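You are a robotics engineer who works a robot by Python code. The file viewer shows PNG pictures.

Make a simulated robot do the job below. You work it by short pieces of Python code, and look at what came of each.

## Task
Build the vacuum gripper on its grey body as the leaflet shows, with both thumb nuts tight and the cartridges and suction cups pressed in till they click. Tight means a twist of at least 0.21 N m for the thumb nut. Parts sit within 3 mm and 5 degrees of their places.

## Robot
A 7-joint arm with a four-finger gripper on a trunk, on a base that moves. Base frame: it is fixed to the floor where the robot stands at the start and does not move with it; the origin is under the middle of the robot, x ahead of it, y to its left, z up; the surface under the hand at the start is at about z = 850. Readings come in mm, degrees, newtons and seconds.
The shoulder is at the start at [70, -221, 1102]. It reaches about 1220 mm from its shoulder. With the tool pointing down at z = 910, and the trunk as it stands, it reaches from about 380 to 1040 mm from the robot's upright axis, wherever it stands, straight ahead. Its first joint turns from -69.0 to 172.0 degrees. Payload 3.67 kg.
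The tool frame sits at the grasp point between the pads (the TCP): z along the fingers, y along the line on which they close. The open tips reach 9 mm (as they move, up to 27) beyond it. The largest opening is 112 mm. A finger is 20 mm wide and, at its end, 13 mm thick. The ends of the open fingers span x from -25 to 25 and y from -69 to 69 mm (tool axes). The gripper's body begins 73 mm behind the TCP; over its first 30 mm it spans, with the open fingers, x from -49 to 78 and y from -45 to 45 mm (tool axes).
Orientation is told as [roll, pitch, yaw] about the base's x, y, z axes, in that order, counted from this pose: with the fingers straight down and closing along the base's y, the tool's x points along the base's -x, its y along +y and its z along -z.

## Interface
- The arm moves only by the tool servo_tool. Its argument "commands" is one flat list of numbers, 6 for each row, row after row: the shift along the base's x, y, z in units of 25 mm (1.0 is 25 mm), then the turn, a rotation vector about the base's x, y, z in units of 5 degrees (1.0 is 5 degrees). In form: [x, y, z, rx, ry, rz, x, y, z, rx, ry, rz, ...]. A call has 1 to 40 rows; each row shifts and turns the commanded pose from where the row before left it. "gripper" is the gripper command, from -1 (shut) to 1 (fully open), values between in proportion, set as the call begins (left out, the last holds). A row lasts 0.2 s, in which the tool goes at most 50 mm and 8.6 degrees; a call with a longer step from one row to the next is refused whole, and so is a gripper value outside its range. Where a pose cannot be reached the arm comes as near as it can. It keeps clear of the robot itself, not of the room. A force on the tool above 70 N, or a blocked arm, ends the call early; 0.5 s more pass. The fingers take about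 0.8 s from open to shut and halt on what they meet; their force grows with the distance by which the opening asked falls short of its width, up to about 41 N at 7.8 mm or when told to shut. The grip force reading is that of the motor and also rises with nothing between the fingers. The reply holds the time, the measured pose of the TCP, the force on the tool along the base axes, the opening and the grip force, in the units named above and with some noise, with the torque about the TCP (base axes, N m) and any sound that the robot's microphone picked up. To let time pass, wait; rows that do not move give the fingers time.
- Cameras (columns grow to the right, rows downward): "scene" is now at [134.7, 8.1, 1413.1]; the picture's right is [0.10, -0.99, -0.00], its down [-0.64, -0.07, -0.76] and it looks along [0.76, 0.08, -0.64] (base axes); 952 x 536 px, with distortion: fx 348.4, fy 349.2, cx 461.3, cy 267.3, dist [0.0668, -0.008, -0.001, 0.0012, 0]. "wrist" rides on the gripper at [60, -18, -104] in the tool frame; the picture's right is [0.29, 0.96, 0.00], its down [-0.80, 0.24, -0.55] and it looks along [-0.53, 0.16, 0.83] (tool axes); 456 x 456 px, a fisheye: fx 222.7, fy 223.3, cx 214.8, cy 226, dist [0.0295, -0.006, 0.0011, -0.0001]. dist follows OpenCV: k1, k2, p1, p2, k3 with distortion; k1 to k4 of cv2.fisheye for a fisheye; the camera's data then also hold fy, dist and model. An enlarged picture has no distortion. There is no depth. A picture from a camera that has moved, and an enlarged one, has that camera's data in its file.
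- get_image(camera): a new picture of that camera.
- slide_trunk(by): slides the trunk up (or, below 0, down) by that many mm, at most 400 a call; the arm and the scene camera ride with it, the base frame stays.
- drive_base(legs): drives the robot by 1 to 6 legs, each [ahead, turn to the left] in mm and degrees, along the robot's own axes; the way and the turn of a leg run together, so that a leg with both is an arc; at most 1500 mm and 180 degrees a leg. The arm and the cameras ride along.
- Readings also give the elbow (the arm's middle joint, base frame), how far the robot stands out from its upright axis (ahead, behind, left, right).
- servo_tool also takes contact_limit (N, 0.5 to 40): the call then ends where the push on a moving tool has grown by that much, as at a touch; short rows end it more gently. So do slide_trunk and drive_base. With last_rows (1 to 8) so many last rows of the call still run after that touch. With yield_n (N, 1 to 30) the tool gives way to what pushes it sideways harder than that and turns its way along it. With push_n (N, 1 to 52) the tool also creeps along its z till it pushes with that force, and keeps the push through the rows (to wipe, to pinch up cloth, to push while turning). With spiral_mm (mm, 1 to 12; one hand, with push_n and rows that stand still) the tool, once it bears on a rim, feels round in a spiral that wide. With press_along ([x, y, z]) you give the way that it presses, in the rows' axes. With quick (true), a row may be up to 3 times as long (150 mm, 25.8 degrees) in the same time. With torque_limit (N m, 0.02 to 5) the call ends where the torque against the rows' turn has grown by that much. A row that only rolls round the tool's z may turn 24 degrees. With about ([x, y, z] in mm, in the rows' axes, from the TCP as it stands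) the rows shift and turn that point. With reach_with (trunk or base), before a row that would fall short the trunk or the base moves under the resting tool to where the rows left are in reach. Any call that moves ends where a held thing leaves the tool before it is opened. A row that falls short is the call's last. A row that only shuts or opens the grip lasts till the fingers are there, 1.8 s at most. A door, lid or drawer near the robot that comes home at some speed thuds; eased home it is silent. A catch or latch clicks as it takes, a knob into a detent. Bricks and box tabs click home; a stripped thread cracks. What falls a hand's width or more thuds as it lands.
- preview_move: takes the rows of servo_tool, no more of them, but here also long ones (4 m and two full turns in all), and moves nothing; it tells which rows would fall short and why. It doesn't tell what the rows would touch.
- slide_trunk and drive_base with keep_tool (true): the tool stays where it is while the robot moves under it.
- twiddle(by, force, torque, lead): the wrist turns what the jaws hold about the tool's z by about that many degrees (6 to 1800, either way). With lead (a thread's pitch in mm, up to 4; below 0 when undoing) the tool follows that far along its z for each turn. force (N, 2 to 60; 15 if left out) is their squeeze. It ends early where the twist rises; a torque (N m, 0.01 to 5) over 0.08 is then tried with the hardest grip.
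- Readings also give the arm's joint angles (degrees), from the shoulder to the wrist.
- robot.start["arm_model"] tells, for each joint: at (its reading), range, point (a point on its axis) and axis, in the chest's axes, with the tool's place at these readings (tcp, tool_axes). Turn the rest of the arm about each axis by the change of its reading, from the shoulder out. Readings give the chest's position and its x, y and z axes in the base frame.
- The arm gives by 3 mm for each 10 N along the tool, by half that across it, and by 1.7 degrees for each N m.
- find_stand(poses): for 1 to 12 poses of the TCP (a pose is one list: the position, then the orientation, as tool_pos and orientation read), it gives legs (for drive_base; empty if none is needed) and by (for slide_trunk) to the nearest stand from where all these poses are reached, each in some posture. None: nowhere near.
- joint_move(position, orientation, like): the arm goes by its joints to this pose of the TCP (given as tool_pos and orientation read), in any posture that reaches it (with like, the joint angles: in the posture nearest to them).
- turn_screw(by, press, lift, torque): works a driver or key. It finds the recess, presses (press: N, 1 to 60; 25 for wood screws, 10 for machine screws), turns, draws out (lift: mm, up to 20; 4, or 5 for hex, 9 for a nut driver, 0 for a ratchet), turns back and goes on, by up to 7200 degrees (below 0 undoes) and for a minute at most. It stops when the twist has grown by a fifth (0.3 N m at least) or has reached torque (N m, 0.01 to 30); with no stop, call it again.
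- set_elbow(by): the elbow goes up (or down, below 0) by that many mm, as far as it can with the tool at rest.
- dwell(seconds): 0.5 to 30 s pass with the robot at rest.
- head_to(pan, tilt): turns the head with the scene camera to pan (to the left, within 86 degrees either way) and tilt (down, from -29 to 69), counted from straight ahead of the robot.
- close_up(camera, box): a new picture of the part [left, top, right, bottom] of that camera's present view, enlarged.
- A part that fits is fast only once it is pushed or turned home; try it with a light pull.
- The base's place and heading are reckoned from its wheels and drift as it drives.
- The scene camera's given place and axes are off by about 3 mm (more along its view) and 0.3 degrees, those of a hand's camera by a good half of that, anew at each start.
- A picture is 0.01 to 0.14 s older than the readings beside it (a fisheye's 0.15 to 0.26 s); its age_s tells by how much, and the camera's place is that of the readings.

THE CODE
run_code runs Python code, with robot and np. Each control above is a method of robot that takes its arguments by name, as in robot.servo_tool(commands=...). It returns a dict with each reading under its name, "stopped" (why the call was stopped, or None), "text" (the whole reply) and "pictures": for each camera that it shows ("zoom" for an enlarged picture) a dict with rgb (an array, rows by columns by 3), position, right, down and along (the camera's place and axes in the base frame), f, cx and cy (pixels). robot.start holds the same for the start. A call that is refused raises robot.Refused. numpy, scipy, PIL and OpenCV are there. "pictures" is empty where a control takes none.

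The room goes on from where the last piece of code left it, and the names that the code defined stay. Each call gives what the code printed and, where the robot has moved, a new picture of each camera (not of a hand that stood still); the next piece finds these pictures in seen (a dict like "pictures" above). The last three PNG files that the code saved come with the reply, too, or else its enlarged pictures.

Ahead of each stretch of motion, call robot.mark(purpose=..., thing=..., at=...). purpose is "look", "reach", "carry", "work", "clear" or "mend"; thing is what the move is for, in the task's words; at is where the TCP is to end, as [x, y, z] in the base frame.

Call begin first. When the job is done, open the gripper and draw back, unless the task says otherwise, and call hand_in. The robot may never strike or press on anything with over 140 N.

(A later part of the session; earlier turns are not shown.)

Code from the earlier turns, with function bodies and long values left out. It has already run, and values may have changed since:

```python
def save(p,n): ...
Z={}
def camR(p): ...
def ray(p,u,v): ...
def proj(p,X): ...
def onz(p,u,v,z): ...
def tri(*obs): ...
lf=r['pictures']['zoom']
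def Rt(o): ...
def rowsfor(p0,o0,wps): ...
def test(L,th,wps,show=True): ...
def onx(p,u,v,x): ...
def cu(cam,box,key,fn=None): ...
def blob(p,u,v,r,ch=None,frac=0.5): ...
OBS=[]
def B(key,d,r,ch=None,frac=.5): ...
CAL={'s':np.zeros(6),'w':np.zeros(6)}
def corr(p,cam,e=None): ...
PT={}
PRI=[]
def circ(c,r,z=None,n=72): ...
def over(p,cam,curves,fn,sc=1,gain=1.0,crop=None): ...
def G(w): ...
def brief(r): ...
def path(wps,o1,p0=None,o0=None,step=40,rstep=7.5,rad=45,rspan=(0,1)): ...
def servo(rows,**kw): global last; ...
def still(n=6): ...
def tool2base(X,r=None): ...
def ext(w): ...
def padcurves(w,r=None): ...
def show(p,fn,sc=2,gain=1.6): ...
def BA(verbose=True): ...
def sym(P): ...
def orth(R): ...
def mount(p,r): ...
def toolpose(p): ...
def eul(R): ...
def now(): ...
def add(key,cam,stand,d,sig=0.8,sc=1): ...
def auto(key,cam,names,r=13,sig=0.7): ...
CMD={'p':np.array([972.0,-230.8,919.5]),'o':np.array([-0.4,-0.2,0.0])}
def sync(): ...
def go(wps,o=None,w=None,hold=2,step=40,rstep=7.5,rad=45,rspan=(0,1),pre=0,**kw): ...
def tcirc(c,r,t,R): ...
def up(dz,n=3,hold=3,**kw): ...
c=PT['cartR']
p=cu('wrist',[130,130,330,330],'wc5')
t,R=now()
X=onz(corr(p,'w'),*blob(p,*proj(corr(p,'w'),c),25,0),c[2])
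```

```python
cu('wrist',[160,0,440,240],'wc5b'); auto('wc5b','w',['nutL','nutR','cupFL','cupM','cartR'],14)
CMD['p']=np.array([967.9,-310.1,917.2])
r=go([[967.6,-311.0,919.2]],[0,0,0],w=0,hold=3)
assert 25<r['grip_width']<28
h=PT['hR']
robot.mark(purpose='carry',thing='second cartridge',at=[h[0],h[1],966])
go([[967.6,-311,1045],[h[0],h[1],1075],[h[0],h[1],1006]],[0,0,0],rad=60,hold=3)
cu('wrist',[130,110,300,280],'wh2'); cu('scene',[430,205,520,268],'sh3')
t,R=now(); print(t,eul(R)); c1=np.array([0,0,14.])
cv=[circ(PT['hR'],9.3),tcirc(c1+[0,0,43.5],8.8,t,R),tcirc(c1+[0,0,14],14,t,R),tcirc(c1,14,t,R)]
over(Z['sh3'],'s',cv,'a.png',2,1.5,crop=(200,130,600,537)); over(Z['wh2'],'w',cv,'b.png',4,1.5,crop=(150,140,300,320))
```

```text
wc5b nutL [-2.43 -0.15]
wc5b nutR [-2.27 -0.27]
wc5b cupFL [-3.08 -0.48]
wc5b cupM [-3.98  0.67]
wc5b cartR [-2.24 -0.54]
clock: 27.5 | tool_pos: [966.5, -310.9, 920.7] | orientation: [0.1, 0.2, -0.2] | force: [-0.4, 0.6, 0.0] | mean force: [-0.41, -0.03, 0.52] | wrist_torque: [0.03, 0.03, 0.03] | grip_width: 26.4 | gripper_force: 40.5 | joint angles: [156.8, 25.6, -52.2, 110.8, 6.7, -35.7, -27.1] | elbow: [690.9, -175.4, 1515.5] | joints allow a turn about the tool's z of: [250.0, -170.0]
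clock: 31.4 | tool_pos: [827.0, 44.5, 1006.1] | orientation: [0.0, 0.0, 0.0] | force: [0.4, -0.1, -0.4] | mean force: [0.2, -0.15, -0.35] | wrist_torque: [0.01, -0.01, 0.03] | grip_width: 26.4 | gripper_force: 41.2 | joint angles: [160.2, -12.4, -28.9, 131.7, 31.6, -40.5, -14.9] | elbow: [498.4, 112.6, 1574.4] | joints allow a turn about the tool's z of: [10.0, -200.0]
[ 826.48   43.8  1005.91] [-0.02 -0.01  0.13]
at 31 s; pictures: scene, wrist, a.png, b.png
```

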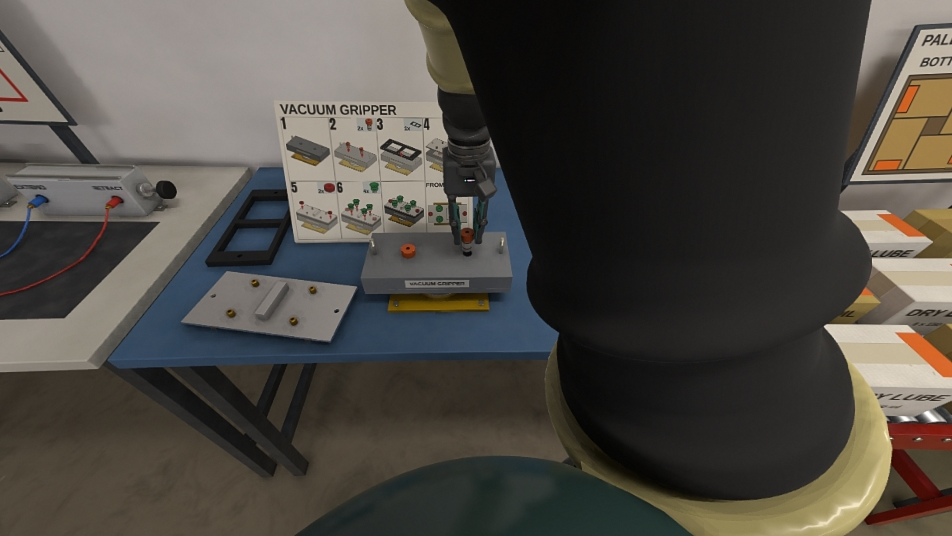

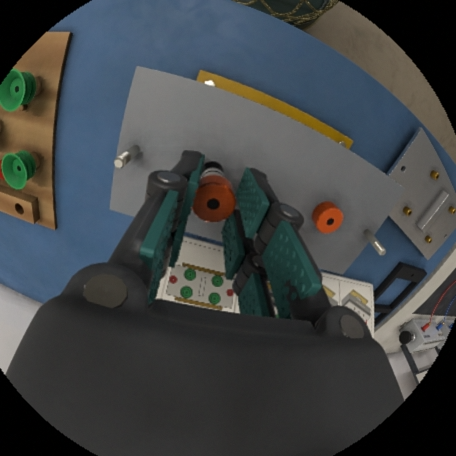

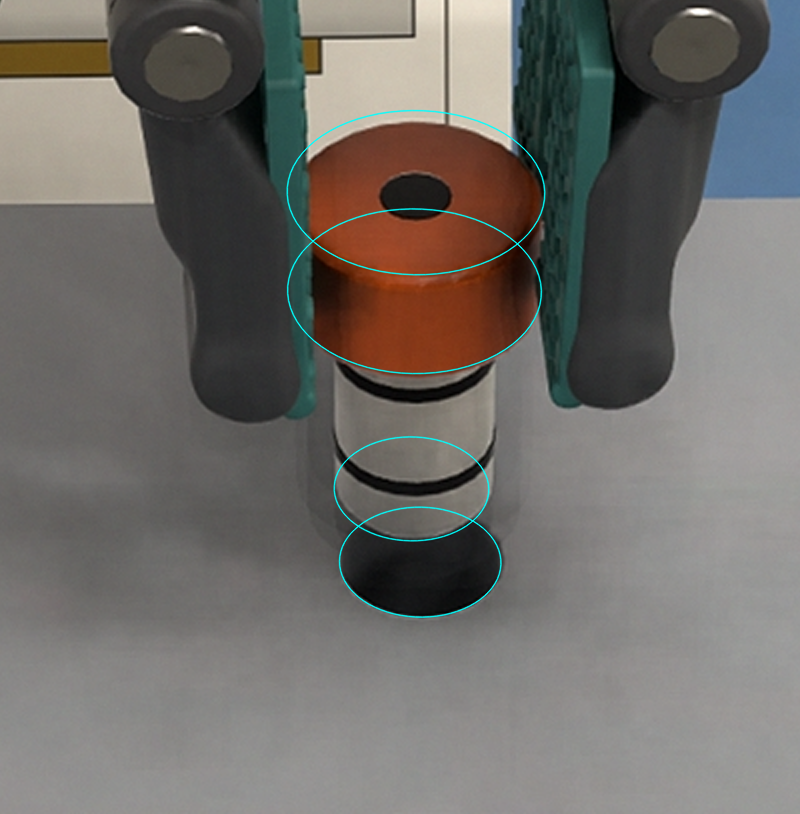

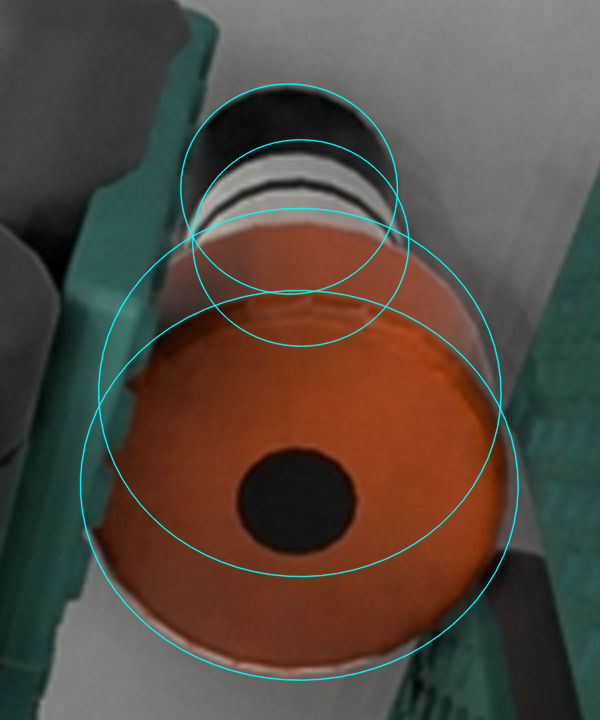

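```python
cu('wrist',[90,55,200,185],'wh2b'); cu('wrist',[300,170,410,280],'wh2c')
show(Z['wh2b'],'a.png',2,1.2); show(Z['wh2c'],'b.png',2,1.2)
robot.mark(purpose='work',thing='second cartridge',at=[826.3,42.7,966])
r=go([[826.2,41.6,999],[826.2,41.6,965]],[0,0,0],step=5,hold=0,contact_limit=8,rad=3)
assert r['tool_pos'][2]<982
r=servo(np.zeros((8,6)),push_n=30)
if 'snap' in r['text'] or 'click' in r['text']: up(14.5,n=4)
sync()
show(cu('scene',[435,215,505,265],'sh4'),'c.png',1,1.6)
```

```text
clock: 33.8 | tool_pos: [825.6, 43.9, 979.3] | orientation: [0.1, 0.1, 0.0] | force: [-0.9, 1.1, -0.6] | wrist_torque: [0.03, 0.06, -0.04] | grip_width: 26.4 | gripper_force: 41.0 | joint angles: [158.0, -10.6, -27.9, 132.7, 33.4, -36.8, -16.4] | elbow: [520.8, 108.8, 1567.4] | joints allow a turn about the tool's z of: [10.0, -220.0] | stopped in row 9: the force on the tool changed by as much as was asked; the commanded pose now lies on the row's line, as far along as the tool got
STOPPED stopped in row 9: the force on the tool changed by as much as was asked; the commanded pose now lies on the row's line, as far along as the tool got
sync [825.57  43.17 978.42] [ 0.12 -0.08 -0.05]
clock: 35.5 | tool_pos: [827.2, 42.9, 968.4] | orientation: [0.2, -0.5, 0.0] | force: [-2.1, -0.8, 30.4] | mean force: [-1.26, -0.05, 16.02] | wrist_torque: [0.07, 0.0, 0.02] | grip_width: 26.4 | gripper_force: 40.3 | joint angles: [157.1, -9.6, -27.2, 133.0, 33.9, -34.6, -16.7] | elbow: [532.2, 106.8, 1564.9] | joints allow a turn about the tool's z of: [20.0, -250.0] | heard: snap
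clock: 37.0 | tool_pos: [826.1, 43.1, 968.2] | orientation: [0.1, -0.2, 0.0] | force: [1.2, 0.3, -10.3] | mean force: [2.1, 0.44, -10.04] | wrist_torque: [0.06, -0.09, -0.04] | grip_width: 26.4 | gripper_force: 41.0 | joint angles: [157.4, -9.8, -27.3, 133.1, 33.6, -35.0, -16.4] | elbow: [529.4, 108.3, 1567.5] | joints allow a turn about the tool's z of: [20.0, -230.0]
sync [824.89  42.53 968.23] [ 0.04 -0.21 -0.03]
at 37 s; pictures: scene, wrist, a.png, b.png, c.png
```

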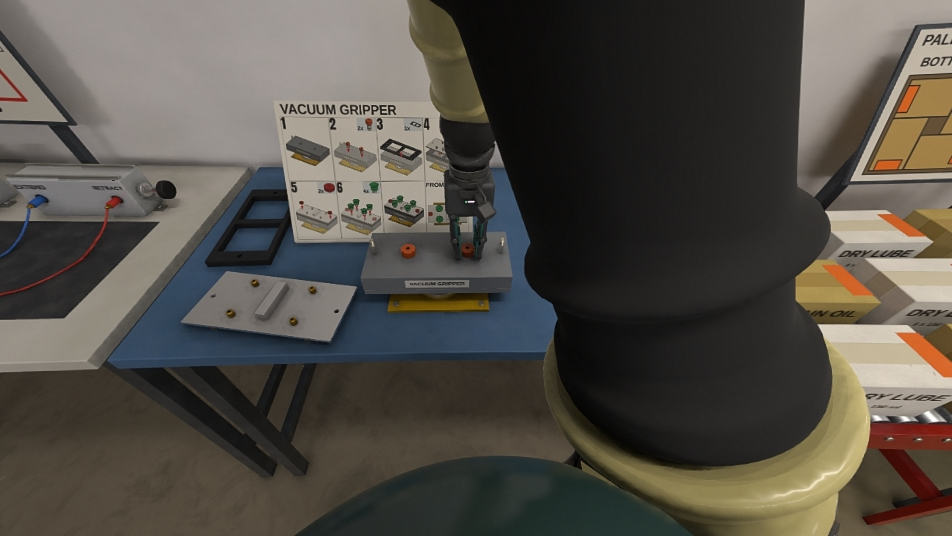

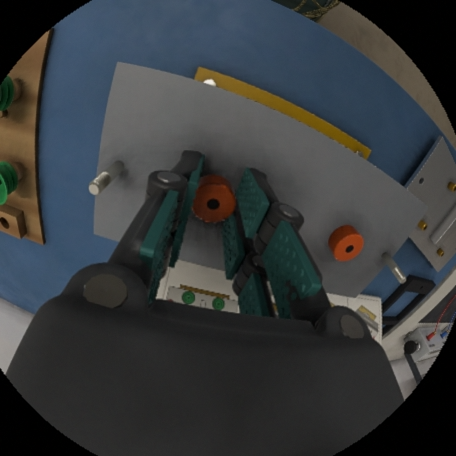

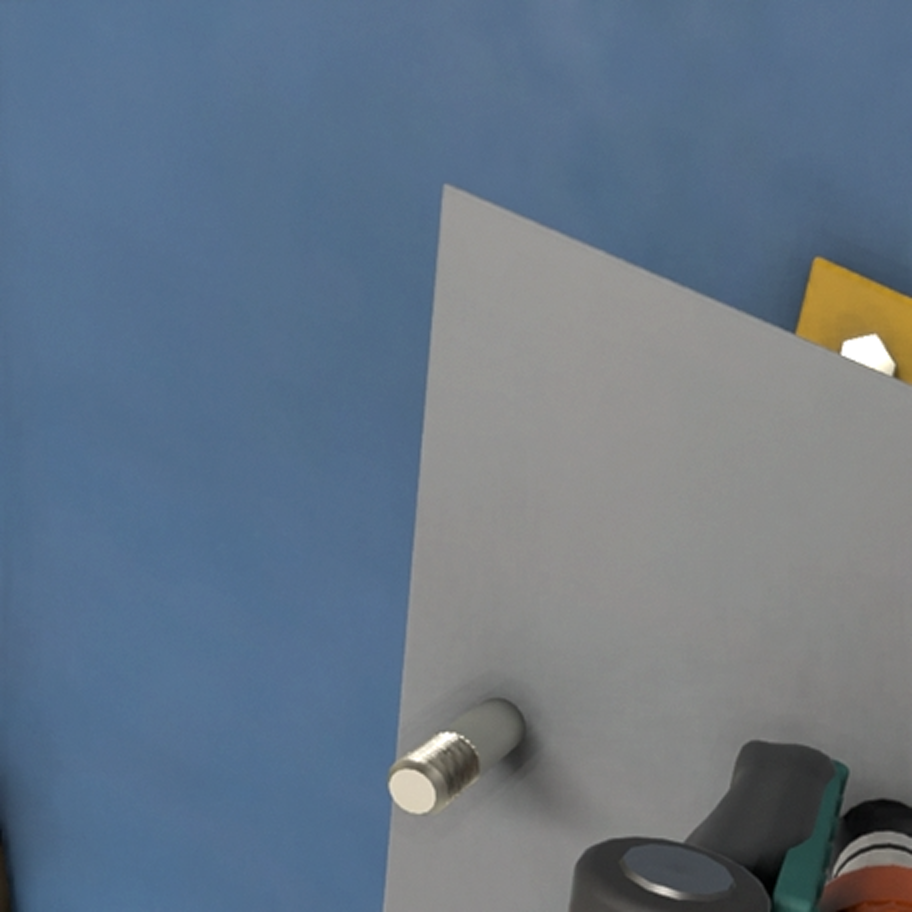

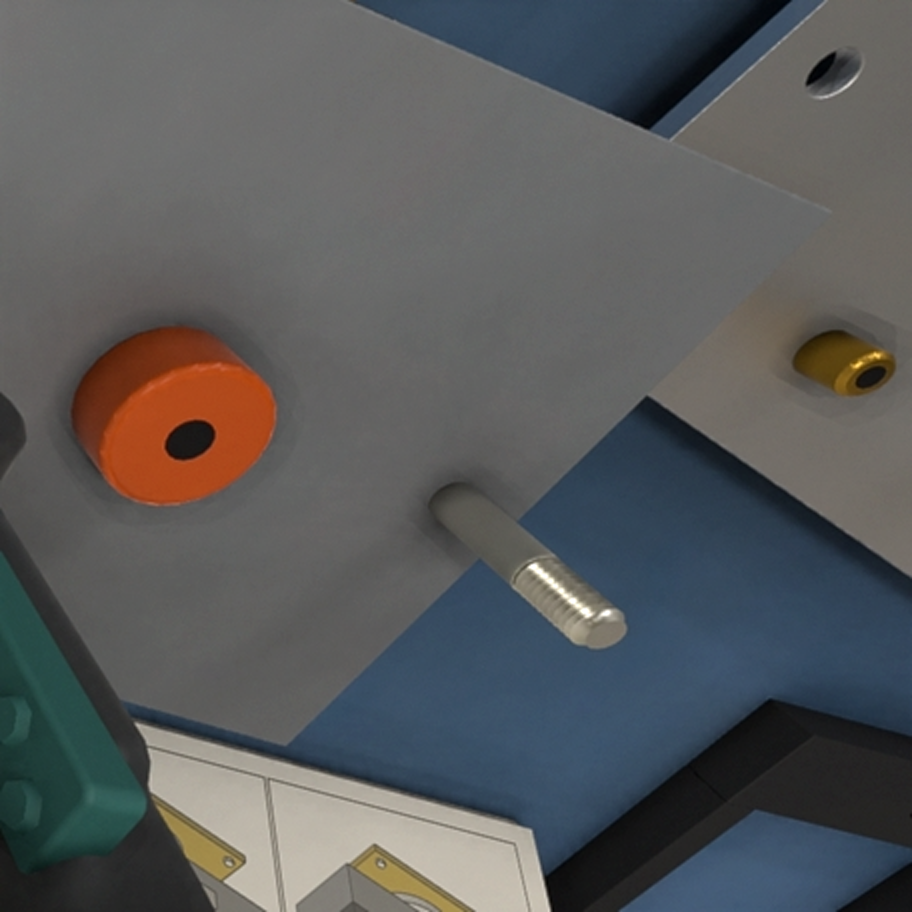

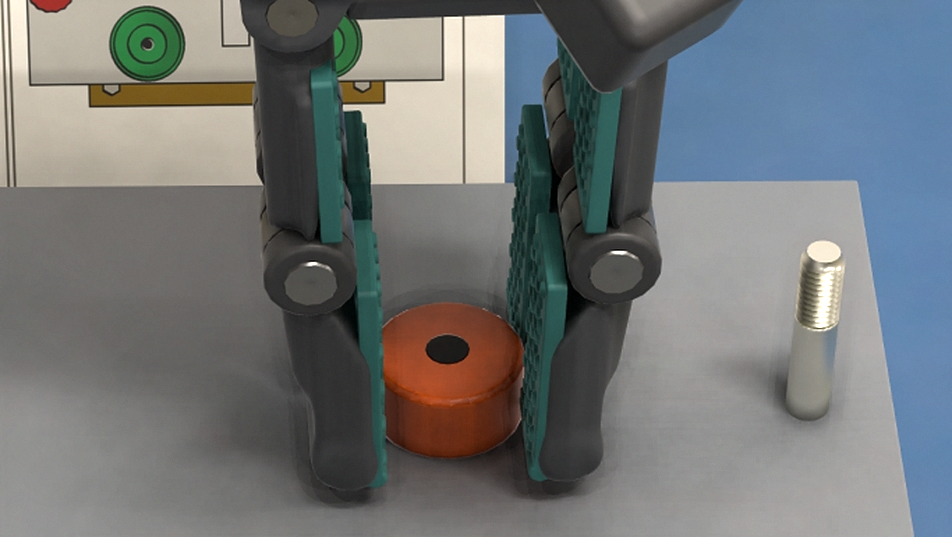

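```python
add('wh2b','w',1,dict(studR=(412.5,791),cNR=(444,183)),0.7,2)
add('wh2c','w',1,dict(studL=(607,633),cNL=(831,211),cFL=(287,745),cL2=(190,439.5),pHR=(834,72),nFR=(870,377)),0.7,2)
add('sh4','s',1,dict(studR=(823.5,251.5),cFR=(858,180),cR2=(447.5,349)),1)
show(cu('scene',[200,180,300,272],'gask1'),'a.png',1,2.2)
show(cu('scene',[175,262,365,348],'plate1'),'b.png',1,1.3)
show(cu('scene',[262,92,490,250],'leaf1'),'c.png',1,1.2)
```

```text
at 37 s; pictures: a.png, b.png, c.png
```

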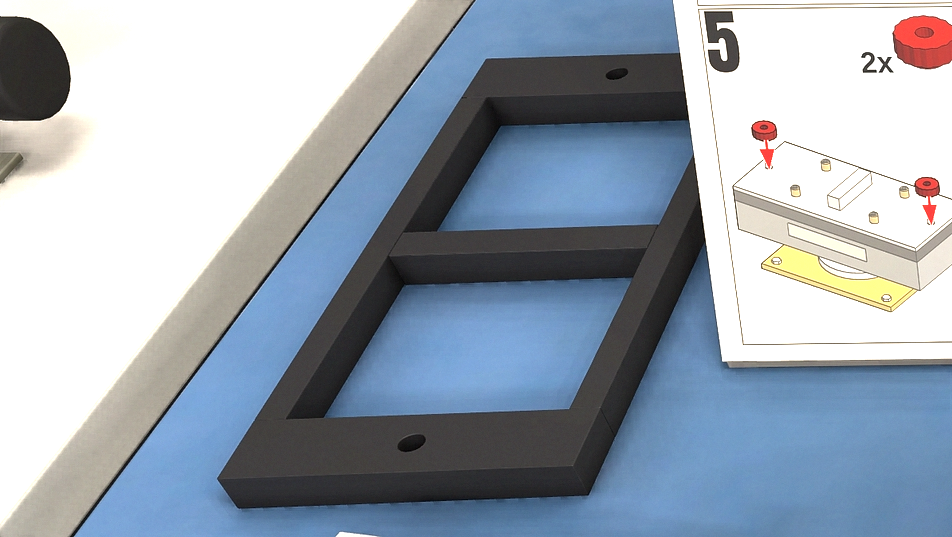

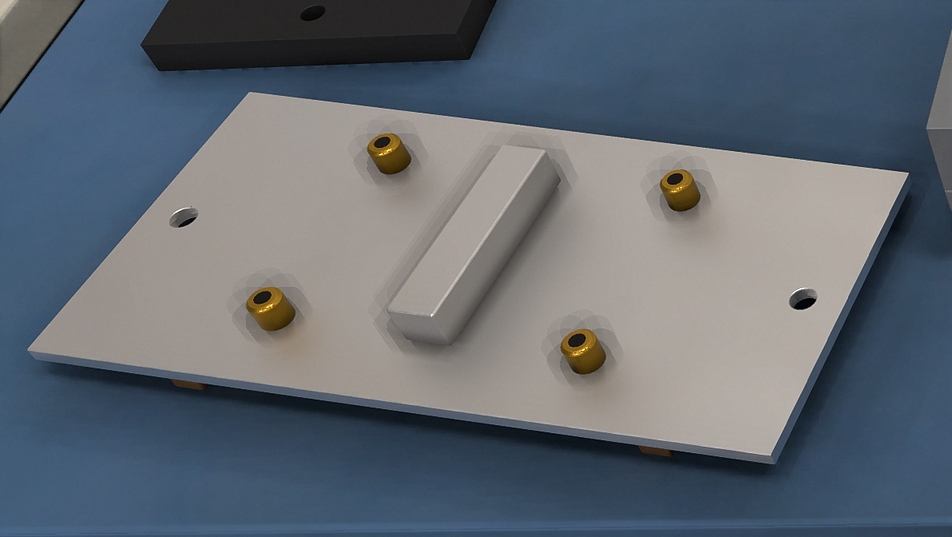

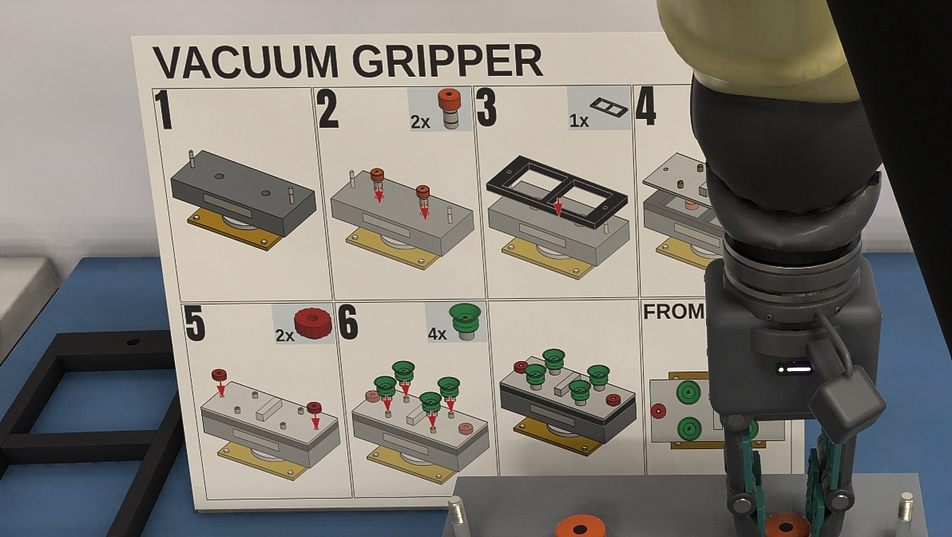

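```python
Z['leaf0']=lf
add('gask0','s',0,dict(gNL=(159,424),gNR=(514,444),gFL=(485,62),gHN=(353.5,409),gHF=(615,87),gb1=(376,216),gb2=(636,231),gb3=(357,236),gb4=(618,252),gNLb=(174,459),gNRb=(522,481)),1.2)
add('gask1','s',1,dict(gNL=(218,478),gNR=(574,466),gFL=(486,59),gHN=(411.5,442.5),gHF=(616.5,73.5),gb1=(404,232),gb2=(658,225),gb3=(388,256),gb4=(644,248),gNLb=(238,508),gNRb=(588,495)),1.2)
add('plate0','s',0,dict(pNL=(29,284),pNR=(724,453),pFR=(909,219),pFL=(268,85),pHL=(190,186),pHR=(781.5,319),nFL=(391,134),nFR=(672,194),nNL=(255.5,255),nNR=(551.5,323.5),k1=(374,280),k2=(415,286),k3=(547,152),k4=(509,146)),1.2)
add('plate1','s',1,dict(pNL=(27,349),pNR=(772,456),pFR=(909,172),pFL=(249,92),pHL=(183,216.5),pHR=(803.5,298.5),nFL=(382,142),nFR=(674.5,178.5),nNL=(262,297),nNR=(577,340),k1=(388,312),k2=(434,317),k3=(546,149),k4=(504,145)),1.2)
add('leaf0','s',0,dict(lTL=(162,34),lBL=(160,491)),1.2); add('leaf1','s',1,dict(lTL=(131,36),lBL=(195,509)),1.2)
add('wh1b','w',1,dict(pNR=(665,260),pFR=(564,401),pNL=(807,413),pFL=(696,486),pHR=(612.5,345),gNL=(701,506),gNR=(634,486)),0.8,2)
PRI.append(lambda P:np.array([P[n][2]-P['gNL'][2] for n in ['gNR','gFL','gHN','gHF','gb1','gb2','gb3','gb4']]+[P[n][2]-P['pNL'][2] for n in ['pNR','pFR','pFL','pHL','pHR']]+[P[n][2]-P['nFR'][2] for n in ['nFL','nNL','nNR']]+[P[n][2]-P['k1'][2] for n in ['k2','k3','k4']]+[P['gNLb'][2]-P['gNRb'][2]])/0.3)
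PRI.append(lambda P:np.r_[(P['gNL']-P['gNLb'])[:2],(P['gNR']-P['gNRb'])[:2]]/0.5)
import time; t0=time.time(); BA(); print(time.time()-t0)
d=lambda a,b:np.linalg.norm(PT[a]-PT[b])
print(d('gHN','gHF'),d('pHL','pHR'),d('studL','studR'))
```

```text
res wbody1 studL [2.85 2.01]
  res wh1b pFR [-4.34 -3.02]
  res wh1b gNR [0.57 2.45]
cal {'s': array([ 0.74,  0.33, -1.52,  0.13, -0.  , -0.07]), 'w': array([ 0.68, -0.22, -0.95,  0.11, -0.07,  0.05])} sd [1.04 1.25 1.29 0.08 0.08 0.06 0.26 0.77 1.15 0.07 0.06 0.07] drift [-0.51  0.72  0.17] rms 0.5749086157373969
@c1 [-1.5   0.65 15.77] [0.77 0.33 1.61]
@kn+ [ 26.8   41.03 -27.46] [0.36 0.17 1.38]
@kn- [ 26.76 -40.95 -27.47] [0.37 0.17 1.38]
@piv+ [ 26.42  27.88 -81.45] [0.38 0.17 1.35]
@piv- [ 26.44 -27.95 -81.45] [0.4  0.17 1.35]
@t1+ [25.17 28.67 21.79] [0.3  0.17 1.39]
@t1- [ 25.17 -28.78  21.76] [0.31 0.19 1.39]
@t2+ [ 5.11 28.51 21.84] [0.31 0.23 1.4 ]
@t2- [  5.09 -28.45  21.86] [0.33 0.24 1.4 ]
@t3+ [-5.25 28.55 21.84] [0.32 0.27 1.42]
@t3- [ -5.24 -28.57  21.85] [0.33 0.26 1.42]
@t4+ [-25.18  28.53  21.86] [0.35 0.29 1.42]
@t4- [-25.19 -28.47  21.88] [0.37 0.29 1.42]
bFL [1008.91 -171.8   859.96] [0.69 0.42 1.45]
bFR [ 999.96 -371.39  859.92] [0.72 0.55 1.46]
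bNL [ 719.67 -158.54  859.89] [0.66 0.53 1.44]
bNR [ 710.43 -357.77  859.93] [0.76 0.66 1.46]
cFL [901.18 238.25 936.48] [0.61 0.5  1.42]
cFR [887.7  -42.22 936.66] [0.66 0.37 1.42]
cNL [771.66 243.69 936.23] [0.5  0.46 1.41]
cNR [758.42 -36.18 936.46] [0.46 0.4  1.4 ]
cartL [ 971.6  -230.33  904.72] [0.4 0.2 1.4]
cartR [ 967.81 -310.24  904.7 ] [0.41 0.25 1.41]
cupFL [ 891.29 -200.2   894.28] [0.41 0.28 1.38]
cupM [ 849.73 -283.52  894.15] [0.44 0.32 1.38]
cupNL [ 789.35 -201.48  894.34] [0.61 0.38 1.43]
cupNR [ 766.31 -307.09  894.17] [0.62 0.45 1.44]
gFL [1198.28  611.79  860.82] [3.89 3.12 2.57]
gHF [1181.47  546.21  860.81] [3.78 2.79 2.56]
gHN [928.69 546.38 860.82] [2.64 2.55 2.56]
gNL [912.67 611.76 860.83] [2.53 2.82 2.55]
gNLb [912.64 611.75 845.46] [2.55 2.82 2.62]
gNR [911.89 479.64 860.83] [2.49 2.22 2.55]
gNRb [911.66 480.09 845.47] [2.51 2.22 2.62]
gb1 [1063.81  599.73  860.83] [3.24 2.92 2.56]
gb2 [1062.27  491.93  860.83] [3.2  2.42 2.56]
gb3 [1047.52  600.18  860.84] [3.18 2.91 2.56]
gb4 [1046.08  493.06  860.82] [3.13 2.41 2.56]
hL [832.53 159.08 936.49] [0.58 0.41 1.41]
hR [826.85  42.77 936.57] [0.54 0.32 1.42]
k1 [742.41 442.04 882.89] [1.77 1.75 2.31]
k2 [739.75 425.57 882.91] [1.78 1.69 2.31]
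k3 [819.82 409.55 882.91] [2.04 1.69 2.32]
k4 [822.63 425.82 882.88] [2.05 1.74 2.32]
lBL [984.89 447.52 848.37] [12.87  7.03  9.97]
lTL [1120.11  433.79 1119.33] [28.8  12.65  9.84]
nFL [828.25 474.64 881.29] [1.04 1.44 1.66]
nFR [801.87 356.18 881.32] [0.66 1.11 1.63]
nNL [753.4  491.02 881.3 ] [0.96 1.43 1.66]
nNR [727.31 372.37 881.3 ] [0.86 1.12 1.66]
nutL [ 911.37 -258.57  876.18] [0.42 0.3  1.45]
nutR [ 924.82 -309.06  876.33] [0.44 0.35 1.47]
pFL [871.7  548.21 868.94] [1.13 1.67 1.66]
pFR [811.63 272.13 868.95] [0.91 0.96 1.65]
pHL [804.97 546.29 868.99] [1.05 1.61 1.66]
pHR [750.35 300.97 869.21] [0.59 0.91 1.61]
pNL [744.26 575.3  869.  ] [0.96 1.63 1.63]
pNR [683.11 299.11 868.95] [0.72 0.91 1.63]
studL [835.41 224.83 973.9 ] [0.53 0.45 1.39]
studR [823.91 -23.33 973.74] [0.53 0.34 1.39]
37.21453642845154
252.78283627351885 251.32064354227688 248.4292978772135
at 37 s; pictures: none, as the robot has not moved
```

```python
OBS[:]=[o for o in OBS if not((o[0]=='wh1b' and o[1] in('pFR','gNR')) or (o[0]=='wbody1' and o[1]=='studL'))]
robot.mark(purpose='clear',thing='second cartridge',at=[826,43,1030])
servo(np.zeros((1,6)),gripper=G(46))
CMD['p']=np.array([826.0,43.0,968.3]); CMD['o']=np.array([0.0,-0.1,0])
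robot.mark(purpose='reach',thing='gasket',at=[1045,541,882])
go([[826,43,1050],[880,541,1050],[1043,541,1000],[1043,541,960]],[0,0,-90],rad=80,rspan=(0.08,0.75),hold=3)
```

```text
clock: 38.5 | tool_pos: [826.3, 43.0, 968.0] | orientation: [0.1, -0.2, 0.0] | force: [-0.1, -0.6, 0.0] | mean force: [0.73, -0.19, -0.94] | wrist_torque: [0.0, 0.04, 0.02] | grip_width: 46.1 | gripper_force: 0.1 | joint angles: [157.3, -9.7, -27.3, 133.0, 33.6, -34.9, -16.4] | elbow: [531.8, 106.6, 1565.8] | joints allow a turn about the tool's z of: [20.0, -230.0]
clock: 43.3 | tool_pos: [1040.8, 540.6, 961.5] | orientation: [-0.1, 0.3, -90.0] | force: [1.0, 0.5, -0.2] | mean force: [-0.13, -0.25, 0.11] | wrist_torque: [0.02, -0.03, -0.02] | grip_width: 46.1 | gripper_force: 0.1 | joint angles: [123.5, -8.8, 1.9, 58.5, 3.9, -64.6, 131.4] | elbow: [705.0, 238.7, 1354.8] | joints allow a turn about the tool's z of: [50.0, -330.0]
at 43 s; pictures: scene, wrist
```

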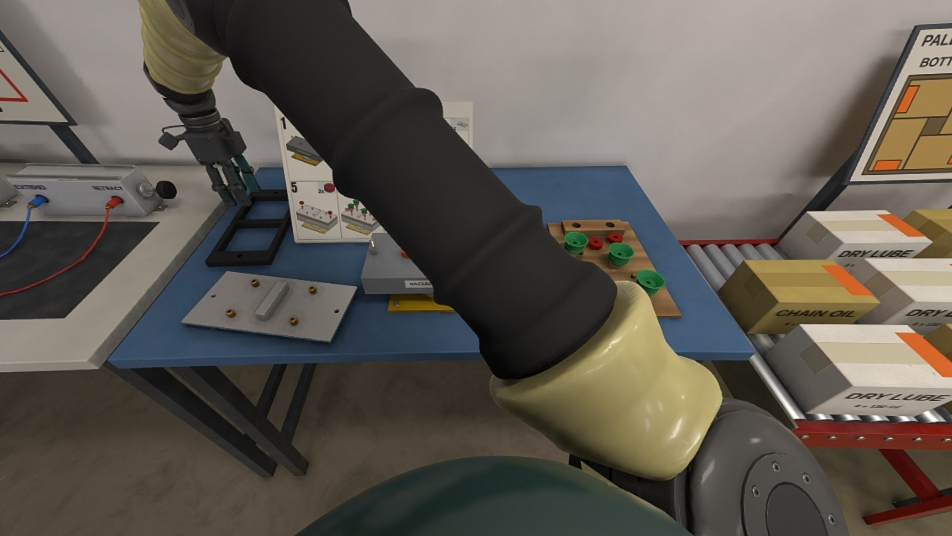

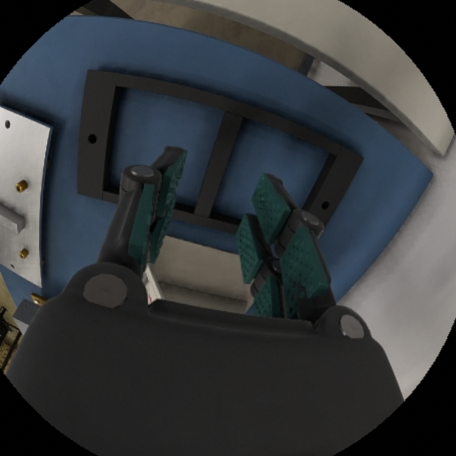

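```python
show(cu('wrist',[65,60,185,205],'wg1'),'a.png',2,2.8)
show(cu('wrist',[165,95,375,245],'wg2'),'b.png',2,2.8)
show(cu('wrist',[0,100,90,300],'wg3'),'c.png',2,1.1)
cu('scene',[150,100,300,272],'sg5')
```

```text
at 43 s; pictures: a.png, b.png, c.png
```

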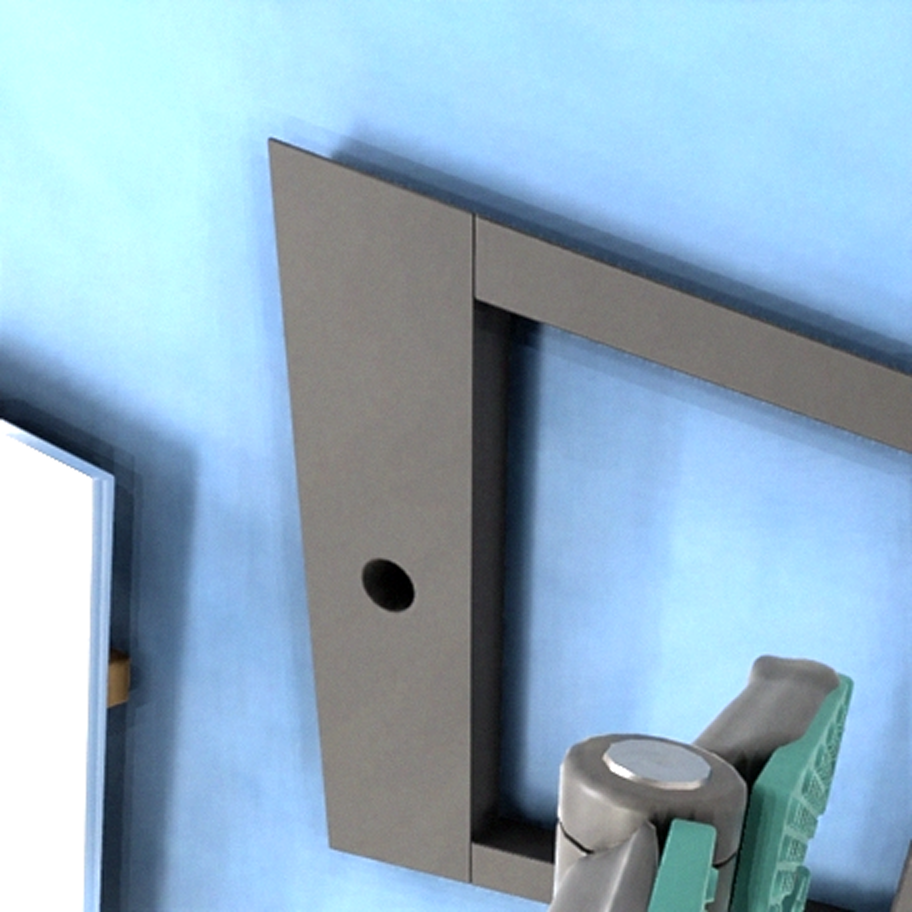

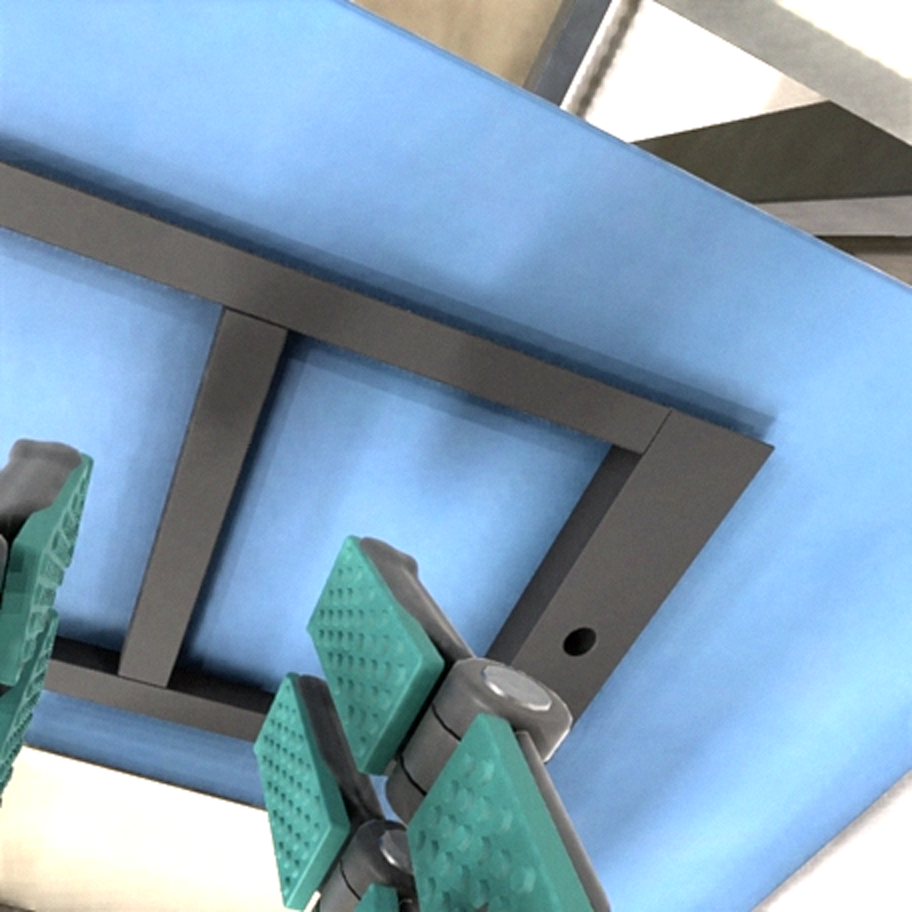

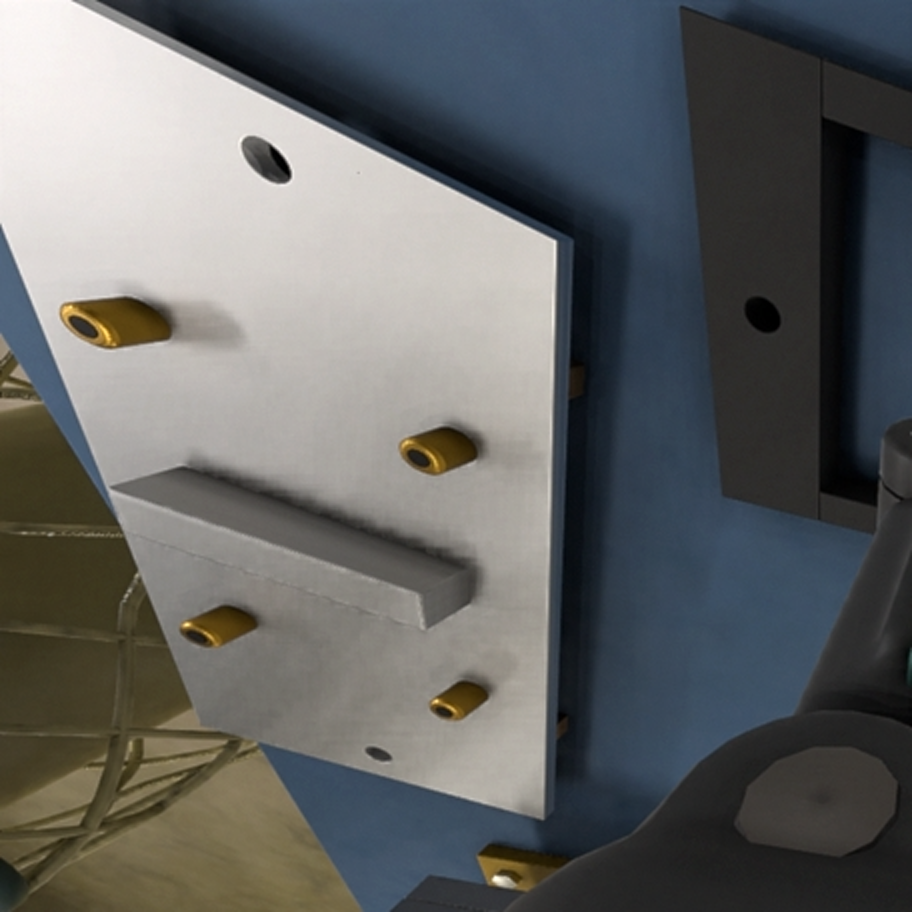

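```python
add('wg1','w',1,dict(gNL=(269,141),gNR=(331,847),gHN=(388,585)),0.7,2)
add('wg2','w',1,dict(gFL=(773,448),gHF=(579.5,641.5),gb1=(288,329),gb3=(224,307),gb2=(166,687),gb4=(118,675)),0.7,2)
add('wg3','w',1,dict(pHL=(267,159),pHR=(378,754),pFL=(556,240),pFR=(545,820),nFL=(419,457),nFR=(442,709),nNL=(83,325),nNR=(198,635),k1=(110,487),k4=(419,592),k3=(425,629)),0.7,2)
from scipy.sparse import lil_matrix
t0=time.time(); BA([n for n in PT if n[0] in 'gpnksh']); print(time.time()-t0)
print(d('gHN','gHF'),d('pHL','pHR'),d('studL','studR'))
t,R=now(); print(t,eul(R))
```

```text
cal {'s': array([-1.81,  1.27, -0.41,  0.15, -0.17, -0.17]), 'w': array([ 1.65, -1.77, -0.51,  0.03, -0.08, -0.12])} sd [0.92 1.27 1.19 0.07 0.06 0.05 0.32 0.86 1.21 0.06 0.05 0.06] drift [-1.41  0.15  0.18] rms 1.6222929490184745
gFL [1193.03  605.26  862.57] [2.72 1.46 1.85]
gHF [1176.89  540.59  862.56] [2.59 1.3  1.84]
gHN [925.28 541.54 862.83] [1.86 1.19 1.83]
gNL [909.99 606.93 862.61] [1.84 1.35 1.82]
gNLb [910.29 607.09 847.01] [1.89 1.38 1.88]
gNR [909.04 476.   862.68] [1.79 1.05 1.81]
gNRb [909.14 476.63 846.99] [1.82 1.09 1.88]
gb1 [1060.09  594.7   862.5 ] [2.27 1.39 1.84]
gb2 [1058.93  487.73  862.46] [2.23 1.17 1.83]
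gb3 [1043.64  594.88  862.61] [2.23 1.38 1.84]
gb4 [1042.76  488.63  862.57] [2.19 1.17 1.83]
hL [831.21 159.37 936.03] [0.55 0.4  1.48]
hR [825.2   43.48 936.13] [0.52 0.34 1.49]
k1 [739.52 438.65 886.42] [0.64 0.65 1.49]
k2 [736.27 422.31 886.56] [0.75 0.72 1.52]
k3 [814.39 405.71 886.92] [0.59 0.63 1.5 ]
k4 [817.34 422.02 886.74] [0.6  0.62 1.5 ]
nFL [827.64 473.04 881.49] [0.58 0.63 1.49]
nFR [800.93 355.54 881.47] [0.48 0.6  1.48]
nNL [753.15 489.68 881.5 ] [0.64 0.65 1.49]
nNR [727.14 371.99 881.26] [0.6  0.64 1.49]
nutL [ 910.01 -258.04  875.49] [0.43 0.3  1.54]
nutR [ 923.31 -308.45  875.64] [0.45 0.35 1.56]
pFL [870.93 545.53 869.37] [0.58 0.68 1.51]
pFR [810.37 271.35 869.31] [0.58 0.59 1.51]
pHL [804.55 544.12 869.39] [0.63 0.66 1.5 ]
pHR [749.59 300.66 869.46] [0.47 0.57 1.49]
pNL [744.22 573.53 869.35] [0.73 0.81 1.5 ]
pNR [682.52 298.89 869.31] [0.6  0.63 1.52]
studL [834.37 225.1  973.24] [0.47 0.41 1.47]
studR [822.14 -22.46 973.22] [0.51 0.35 1.47]
45.218918323516846
251.6043197184995 249.58873494922088 247.8643675019761
[1041.38  541.51  961.09] [ -0.12   0.17 -89.99]
at 43 s; pictures: none, as the robot has not moved
```

```python
CALnew={k:v.copy() for k,v in CAL.items()}
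CAL['s']=np.array([0.15,-0.1,1.29,0.14,-0.12,-0.07]); CAL['w']=np.array([0.55,-0.25,-0.6,0.02,-0.08,0.06])
def ob(key,n): return [o[2:4] for o in OBS if o[0]==key and o[1]==n][0]
for z in (862,865,868,871):
    Q={o[1]:onz(corr(Z[o[0]],'w'),o[2],o[3],z) for o in OBS if o[0] in('wg1','wg2')}
    S={o[1]:onz(corr(Z[o[0]],'s'),o[2],o[3],z) for o in OBS if o[0] in('gask1',)}
    print(z,'holes',np.linalg.norm(Q['gHN']-Q['gHF']),'len',np.linalg.norm(Q['gNL']-Q['gFL']),'wid',np.linalg.norm(Q['gNL']-Q['gNR']),'ctr',(Q['gHN']+Q['gHF'])/2,'bar',sum(Q['gb%d'%i] for i in (1,2,3,4))/4,'ang',np.degrees(np.arctan2(*(Q['gHF']-Q['gHN'])[1::-1])))
    print('   scene',np.linalg.norm(S['gHN']-S['gHF']),(S['gHN']+S['gHF'])/2,np.degrees(np.arctan2(*(S['gHF']-S['gHN'])[1::-1])))
    print('   ',{k:(Q[k]-S[k])[:2] for k in Q})
t,R=now()
over(Z['sg5'],'s',[t+np.array([[a,sy*23,-22],[a,sy*23,23],[b,sy*23,23],[b,sy*23,-22]])@R.T for sy in(-1,1) for a,b in((5,25),(-5,-25))],'a.png',3,1.8,crop=(380,150,680,400))
```

```text
862 holes 255.23336073675938 len 287.14404658017423 wid 132.40362656387148 ctr [1045.75  535.34  862.  ] bar [1045.68  535.35  862.  ] ang -0.305884176233321
   scene 251.0723159116833 [1052.78  540.89  862.  ] -0.16067886952751387
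    {'gNL': array([-9.13, -4.06]), 'gNR': array([-8.44, -5.37]), 'gHN': array([-9.11, -5.23]), 'gFL': array([-4.63, -4.77]), 'gHF': array([-4.95, -5.89]), 'gb1': array([-6.93, -4.08]), 'gb3': array([-7.26, -4.61]), 'gb2': array([-5.98, -6.14]), 'gb4': array([-6.28, -7.49])}
865 holes 251.47556774819986 len 282.91643353683673 wid 130.4542520067002 ctr [1045.43  536.31  865.  ] bar [1045.36  536.32  865.  ] ang -0.30588417623332065
   scene 249.68583332215698 [1048.76  538.37  865.  ] -0.1606788695275689
    {'gNL': array([-4.1 , -1.19]), 'gNR': array([-3.4 , -1.27]), 'gHN': array([-4.22, -1.74]), 'gFL': array([-2.26, -1.89]), 'gHF': array([-2.43, -2.39]), 'gb1': array([-3.31, -1.1 ]), 'gb3': array([-3.48, -1.63]), 'gb2': array([-2.36, -2.15]), 'gb4': array([-2.5 , -3.49])}
868 holes 247.71777475964035 len 278.6888204934993 wid 128.50487744952875 ctr [1045.11  537.28  868.  ] bar [1045.04  537.29  868.  ] ang -0.3058841762333203
   scene 248.29935073263087 [1044.73  535.85  868.  ] -0.16067886952751947
    {'gNL': array([0.94, 1.67]), 'gNR': array([1.63, 2.82]), 'gHN': array([0.67, 1.74]), 'gFL': array([0.11, 1.  ]), 'gHF': array([0.08, 1.11]), 'gb1': array([0.32, 1.88]), 'gb3': array([0.3 , 1.36]), 'gb2': array([1.27, 1.85]), 'gb4': array([1.27, 0.51])}
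871 holes 243.9599817710808 len 274.4612074501617 wid 126.55550289235741 ctr [1044.79  538.25  871.  ] bar [1044.72  538.26  871.  ] ang -0.3058841762333199
   scene 246.9128681431048 [1040.71  533.34  871.  ] -0.16067886952754865
    {'gNL': array([5.97, 4.54]), 'gNR': array([6.66, 6.91]), 'gHN': array([5.56, 5.22]), 'gFL': array([2.47, 3.88]), 'gHF': array([2.6 , 4.61]), 'gb1': array([3.94, 4.86]), 'gb3': array([4.09, 4.35]), 'gb2': array([4.89, 5.84]), 'gb4': array([5.05, 4.51])}
at 43 s; pictures: a.png
```

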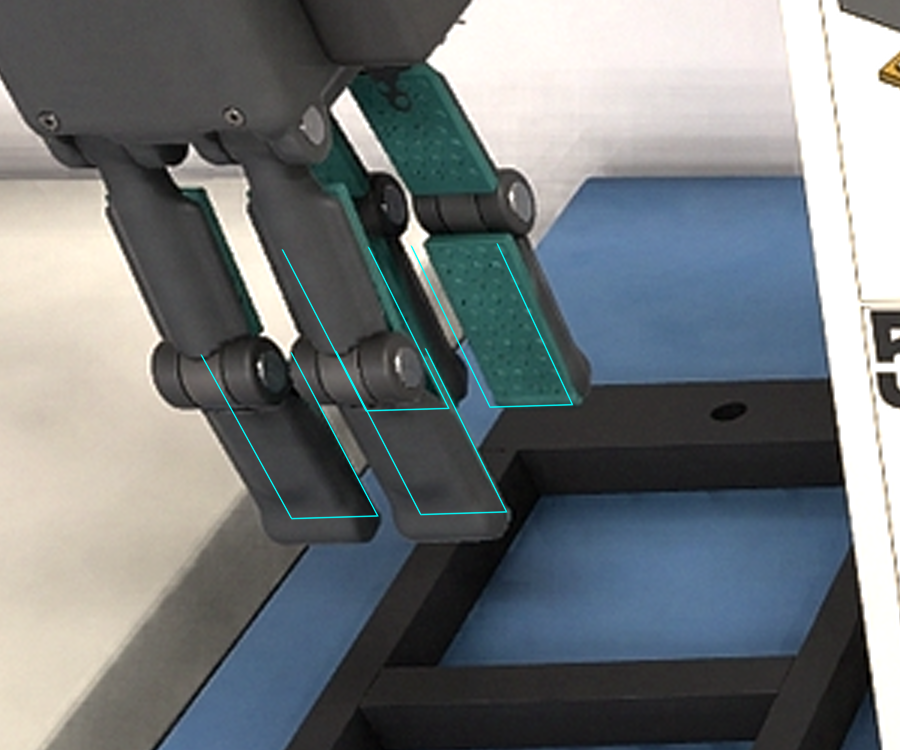

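```python
robot.mark(purpose='reach',thing='gasket',at=[1045.1,537,881])
go([[1046.3,537,935],[1046.3,537,880.5]],[0,0,-90.25],step=22,rad=15,hold=3)
def gask_in_tool(z=867.7,tag='a'):
    t,R=now(); out={}
    return t,R
t,R=now(); print(t,eul(R))
pa=cu('wrist',[20,70,160,230],'wg4'); pb=cu('wrist',[170,80,400,310],'wg5')
show(pa,'a.png',2,2.8); show(pb,'b.png',2,2.8)
```

```text
clock: 45.2 | tool_pos: [1046.5, 537.7, 883.1] | orientation: [-0.1, 0.3, -90.0] | force: [1.2, 0.8, 0.2] | mean force: [0.21, 0.19, 0.04] | wrist_torque: [-0.01, 0.02, 0.01] | grip_width: 46.1 | gripper_force: 0.1 | joint angles: [118.8, -8.5, 1.7, 59.1, 3.3, -59.3, 131.3] | elbow: [722.9, 247.2, 1317.6] | joints allow a turn about the tool's z of: [50.0, -330.0]
[1046.49  537.27  882.91] [ -0.16   0.14 -89.93]
at 45 s; pictures: scene, wrist, a.png, b.png
```

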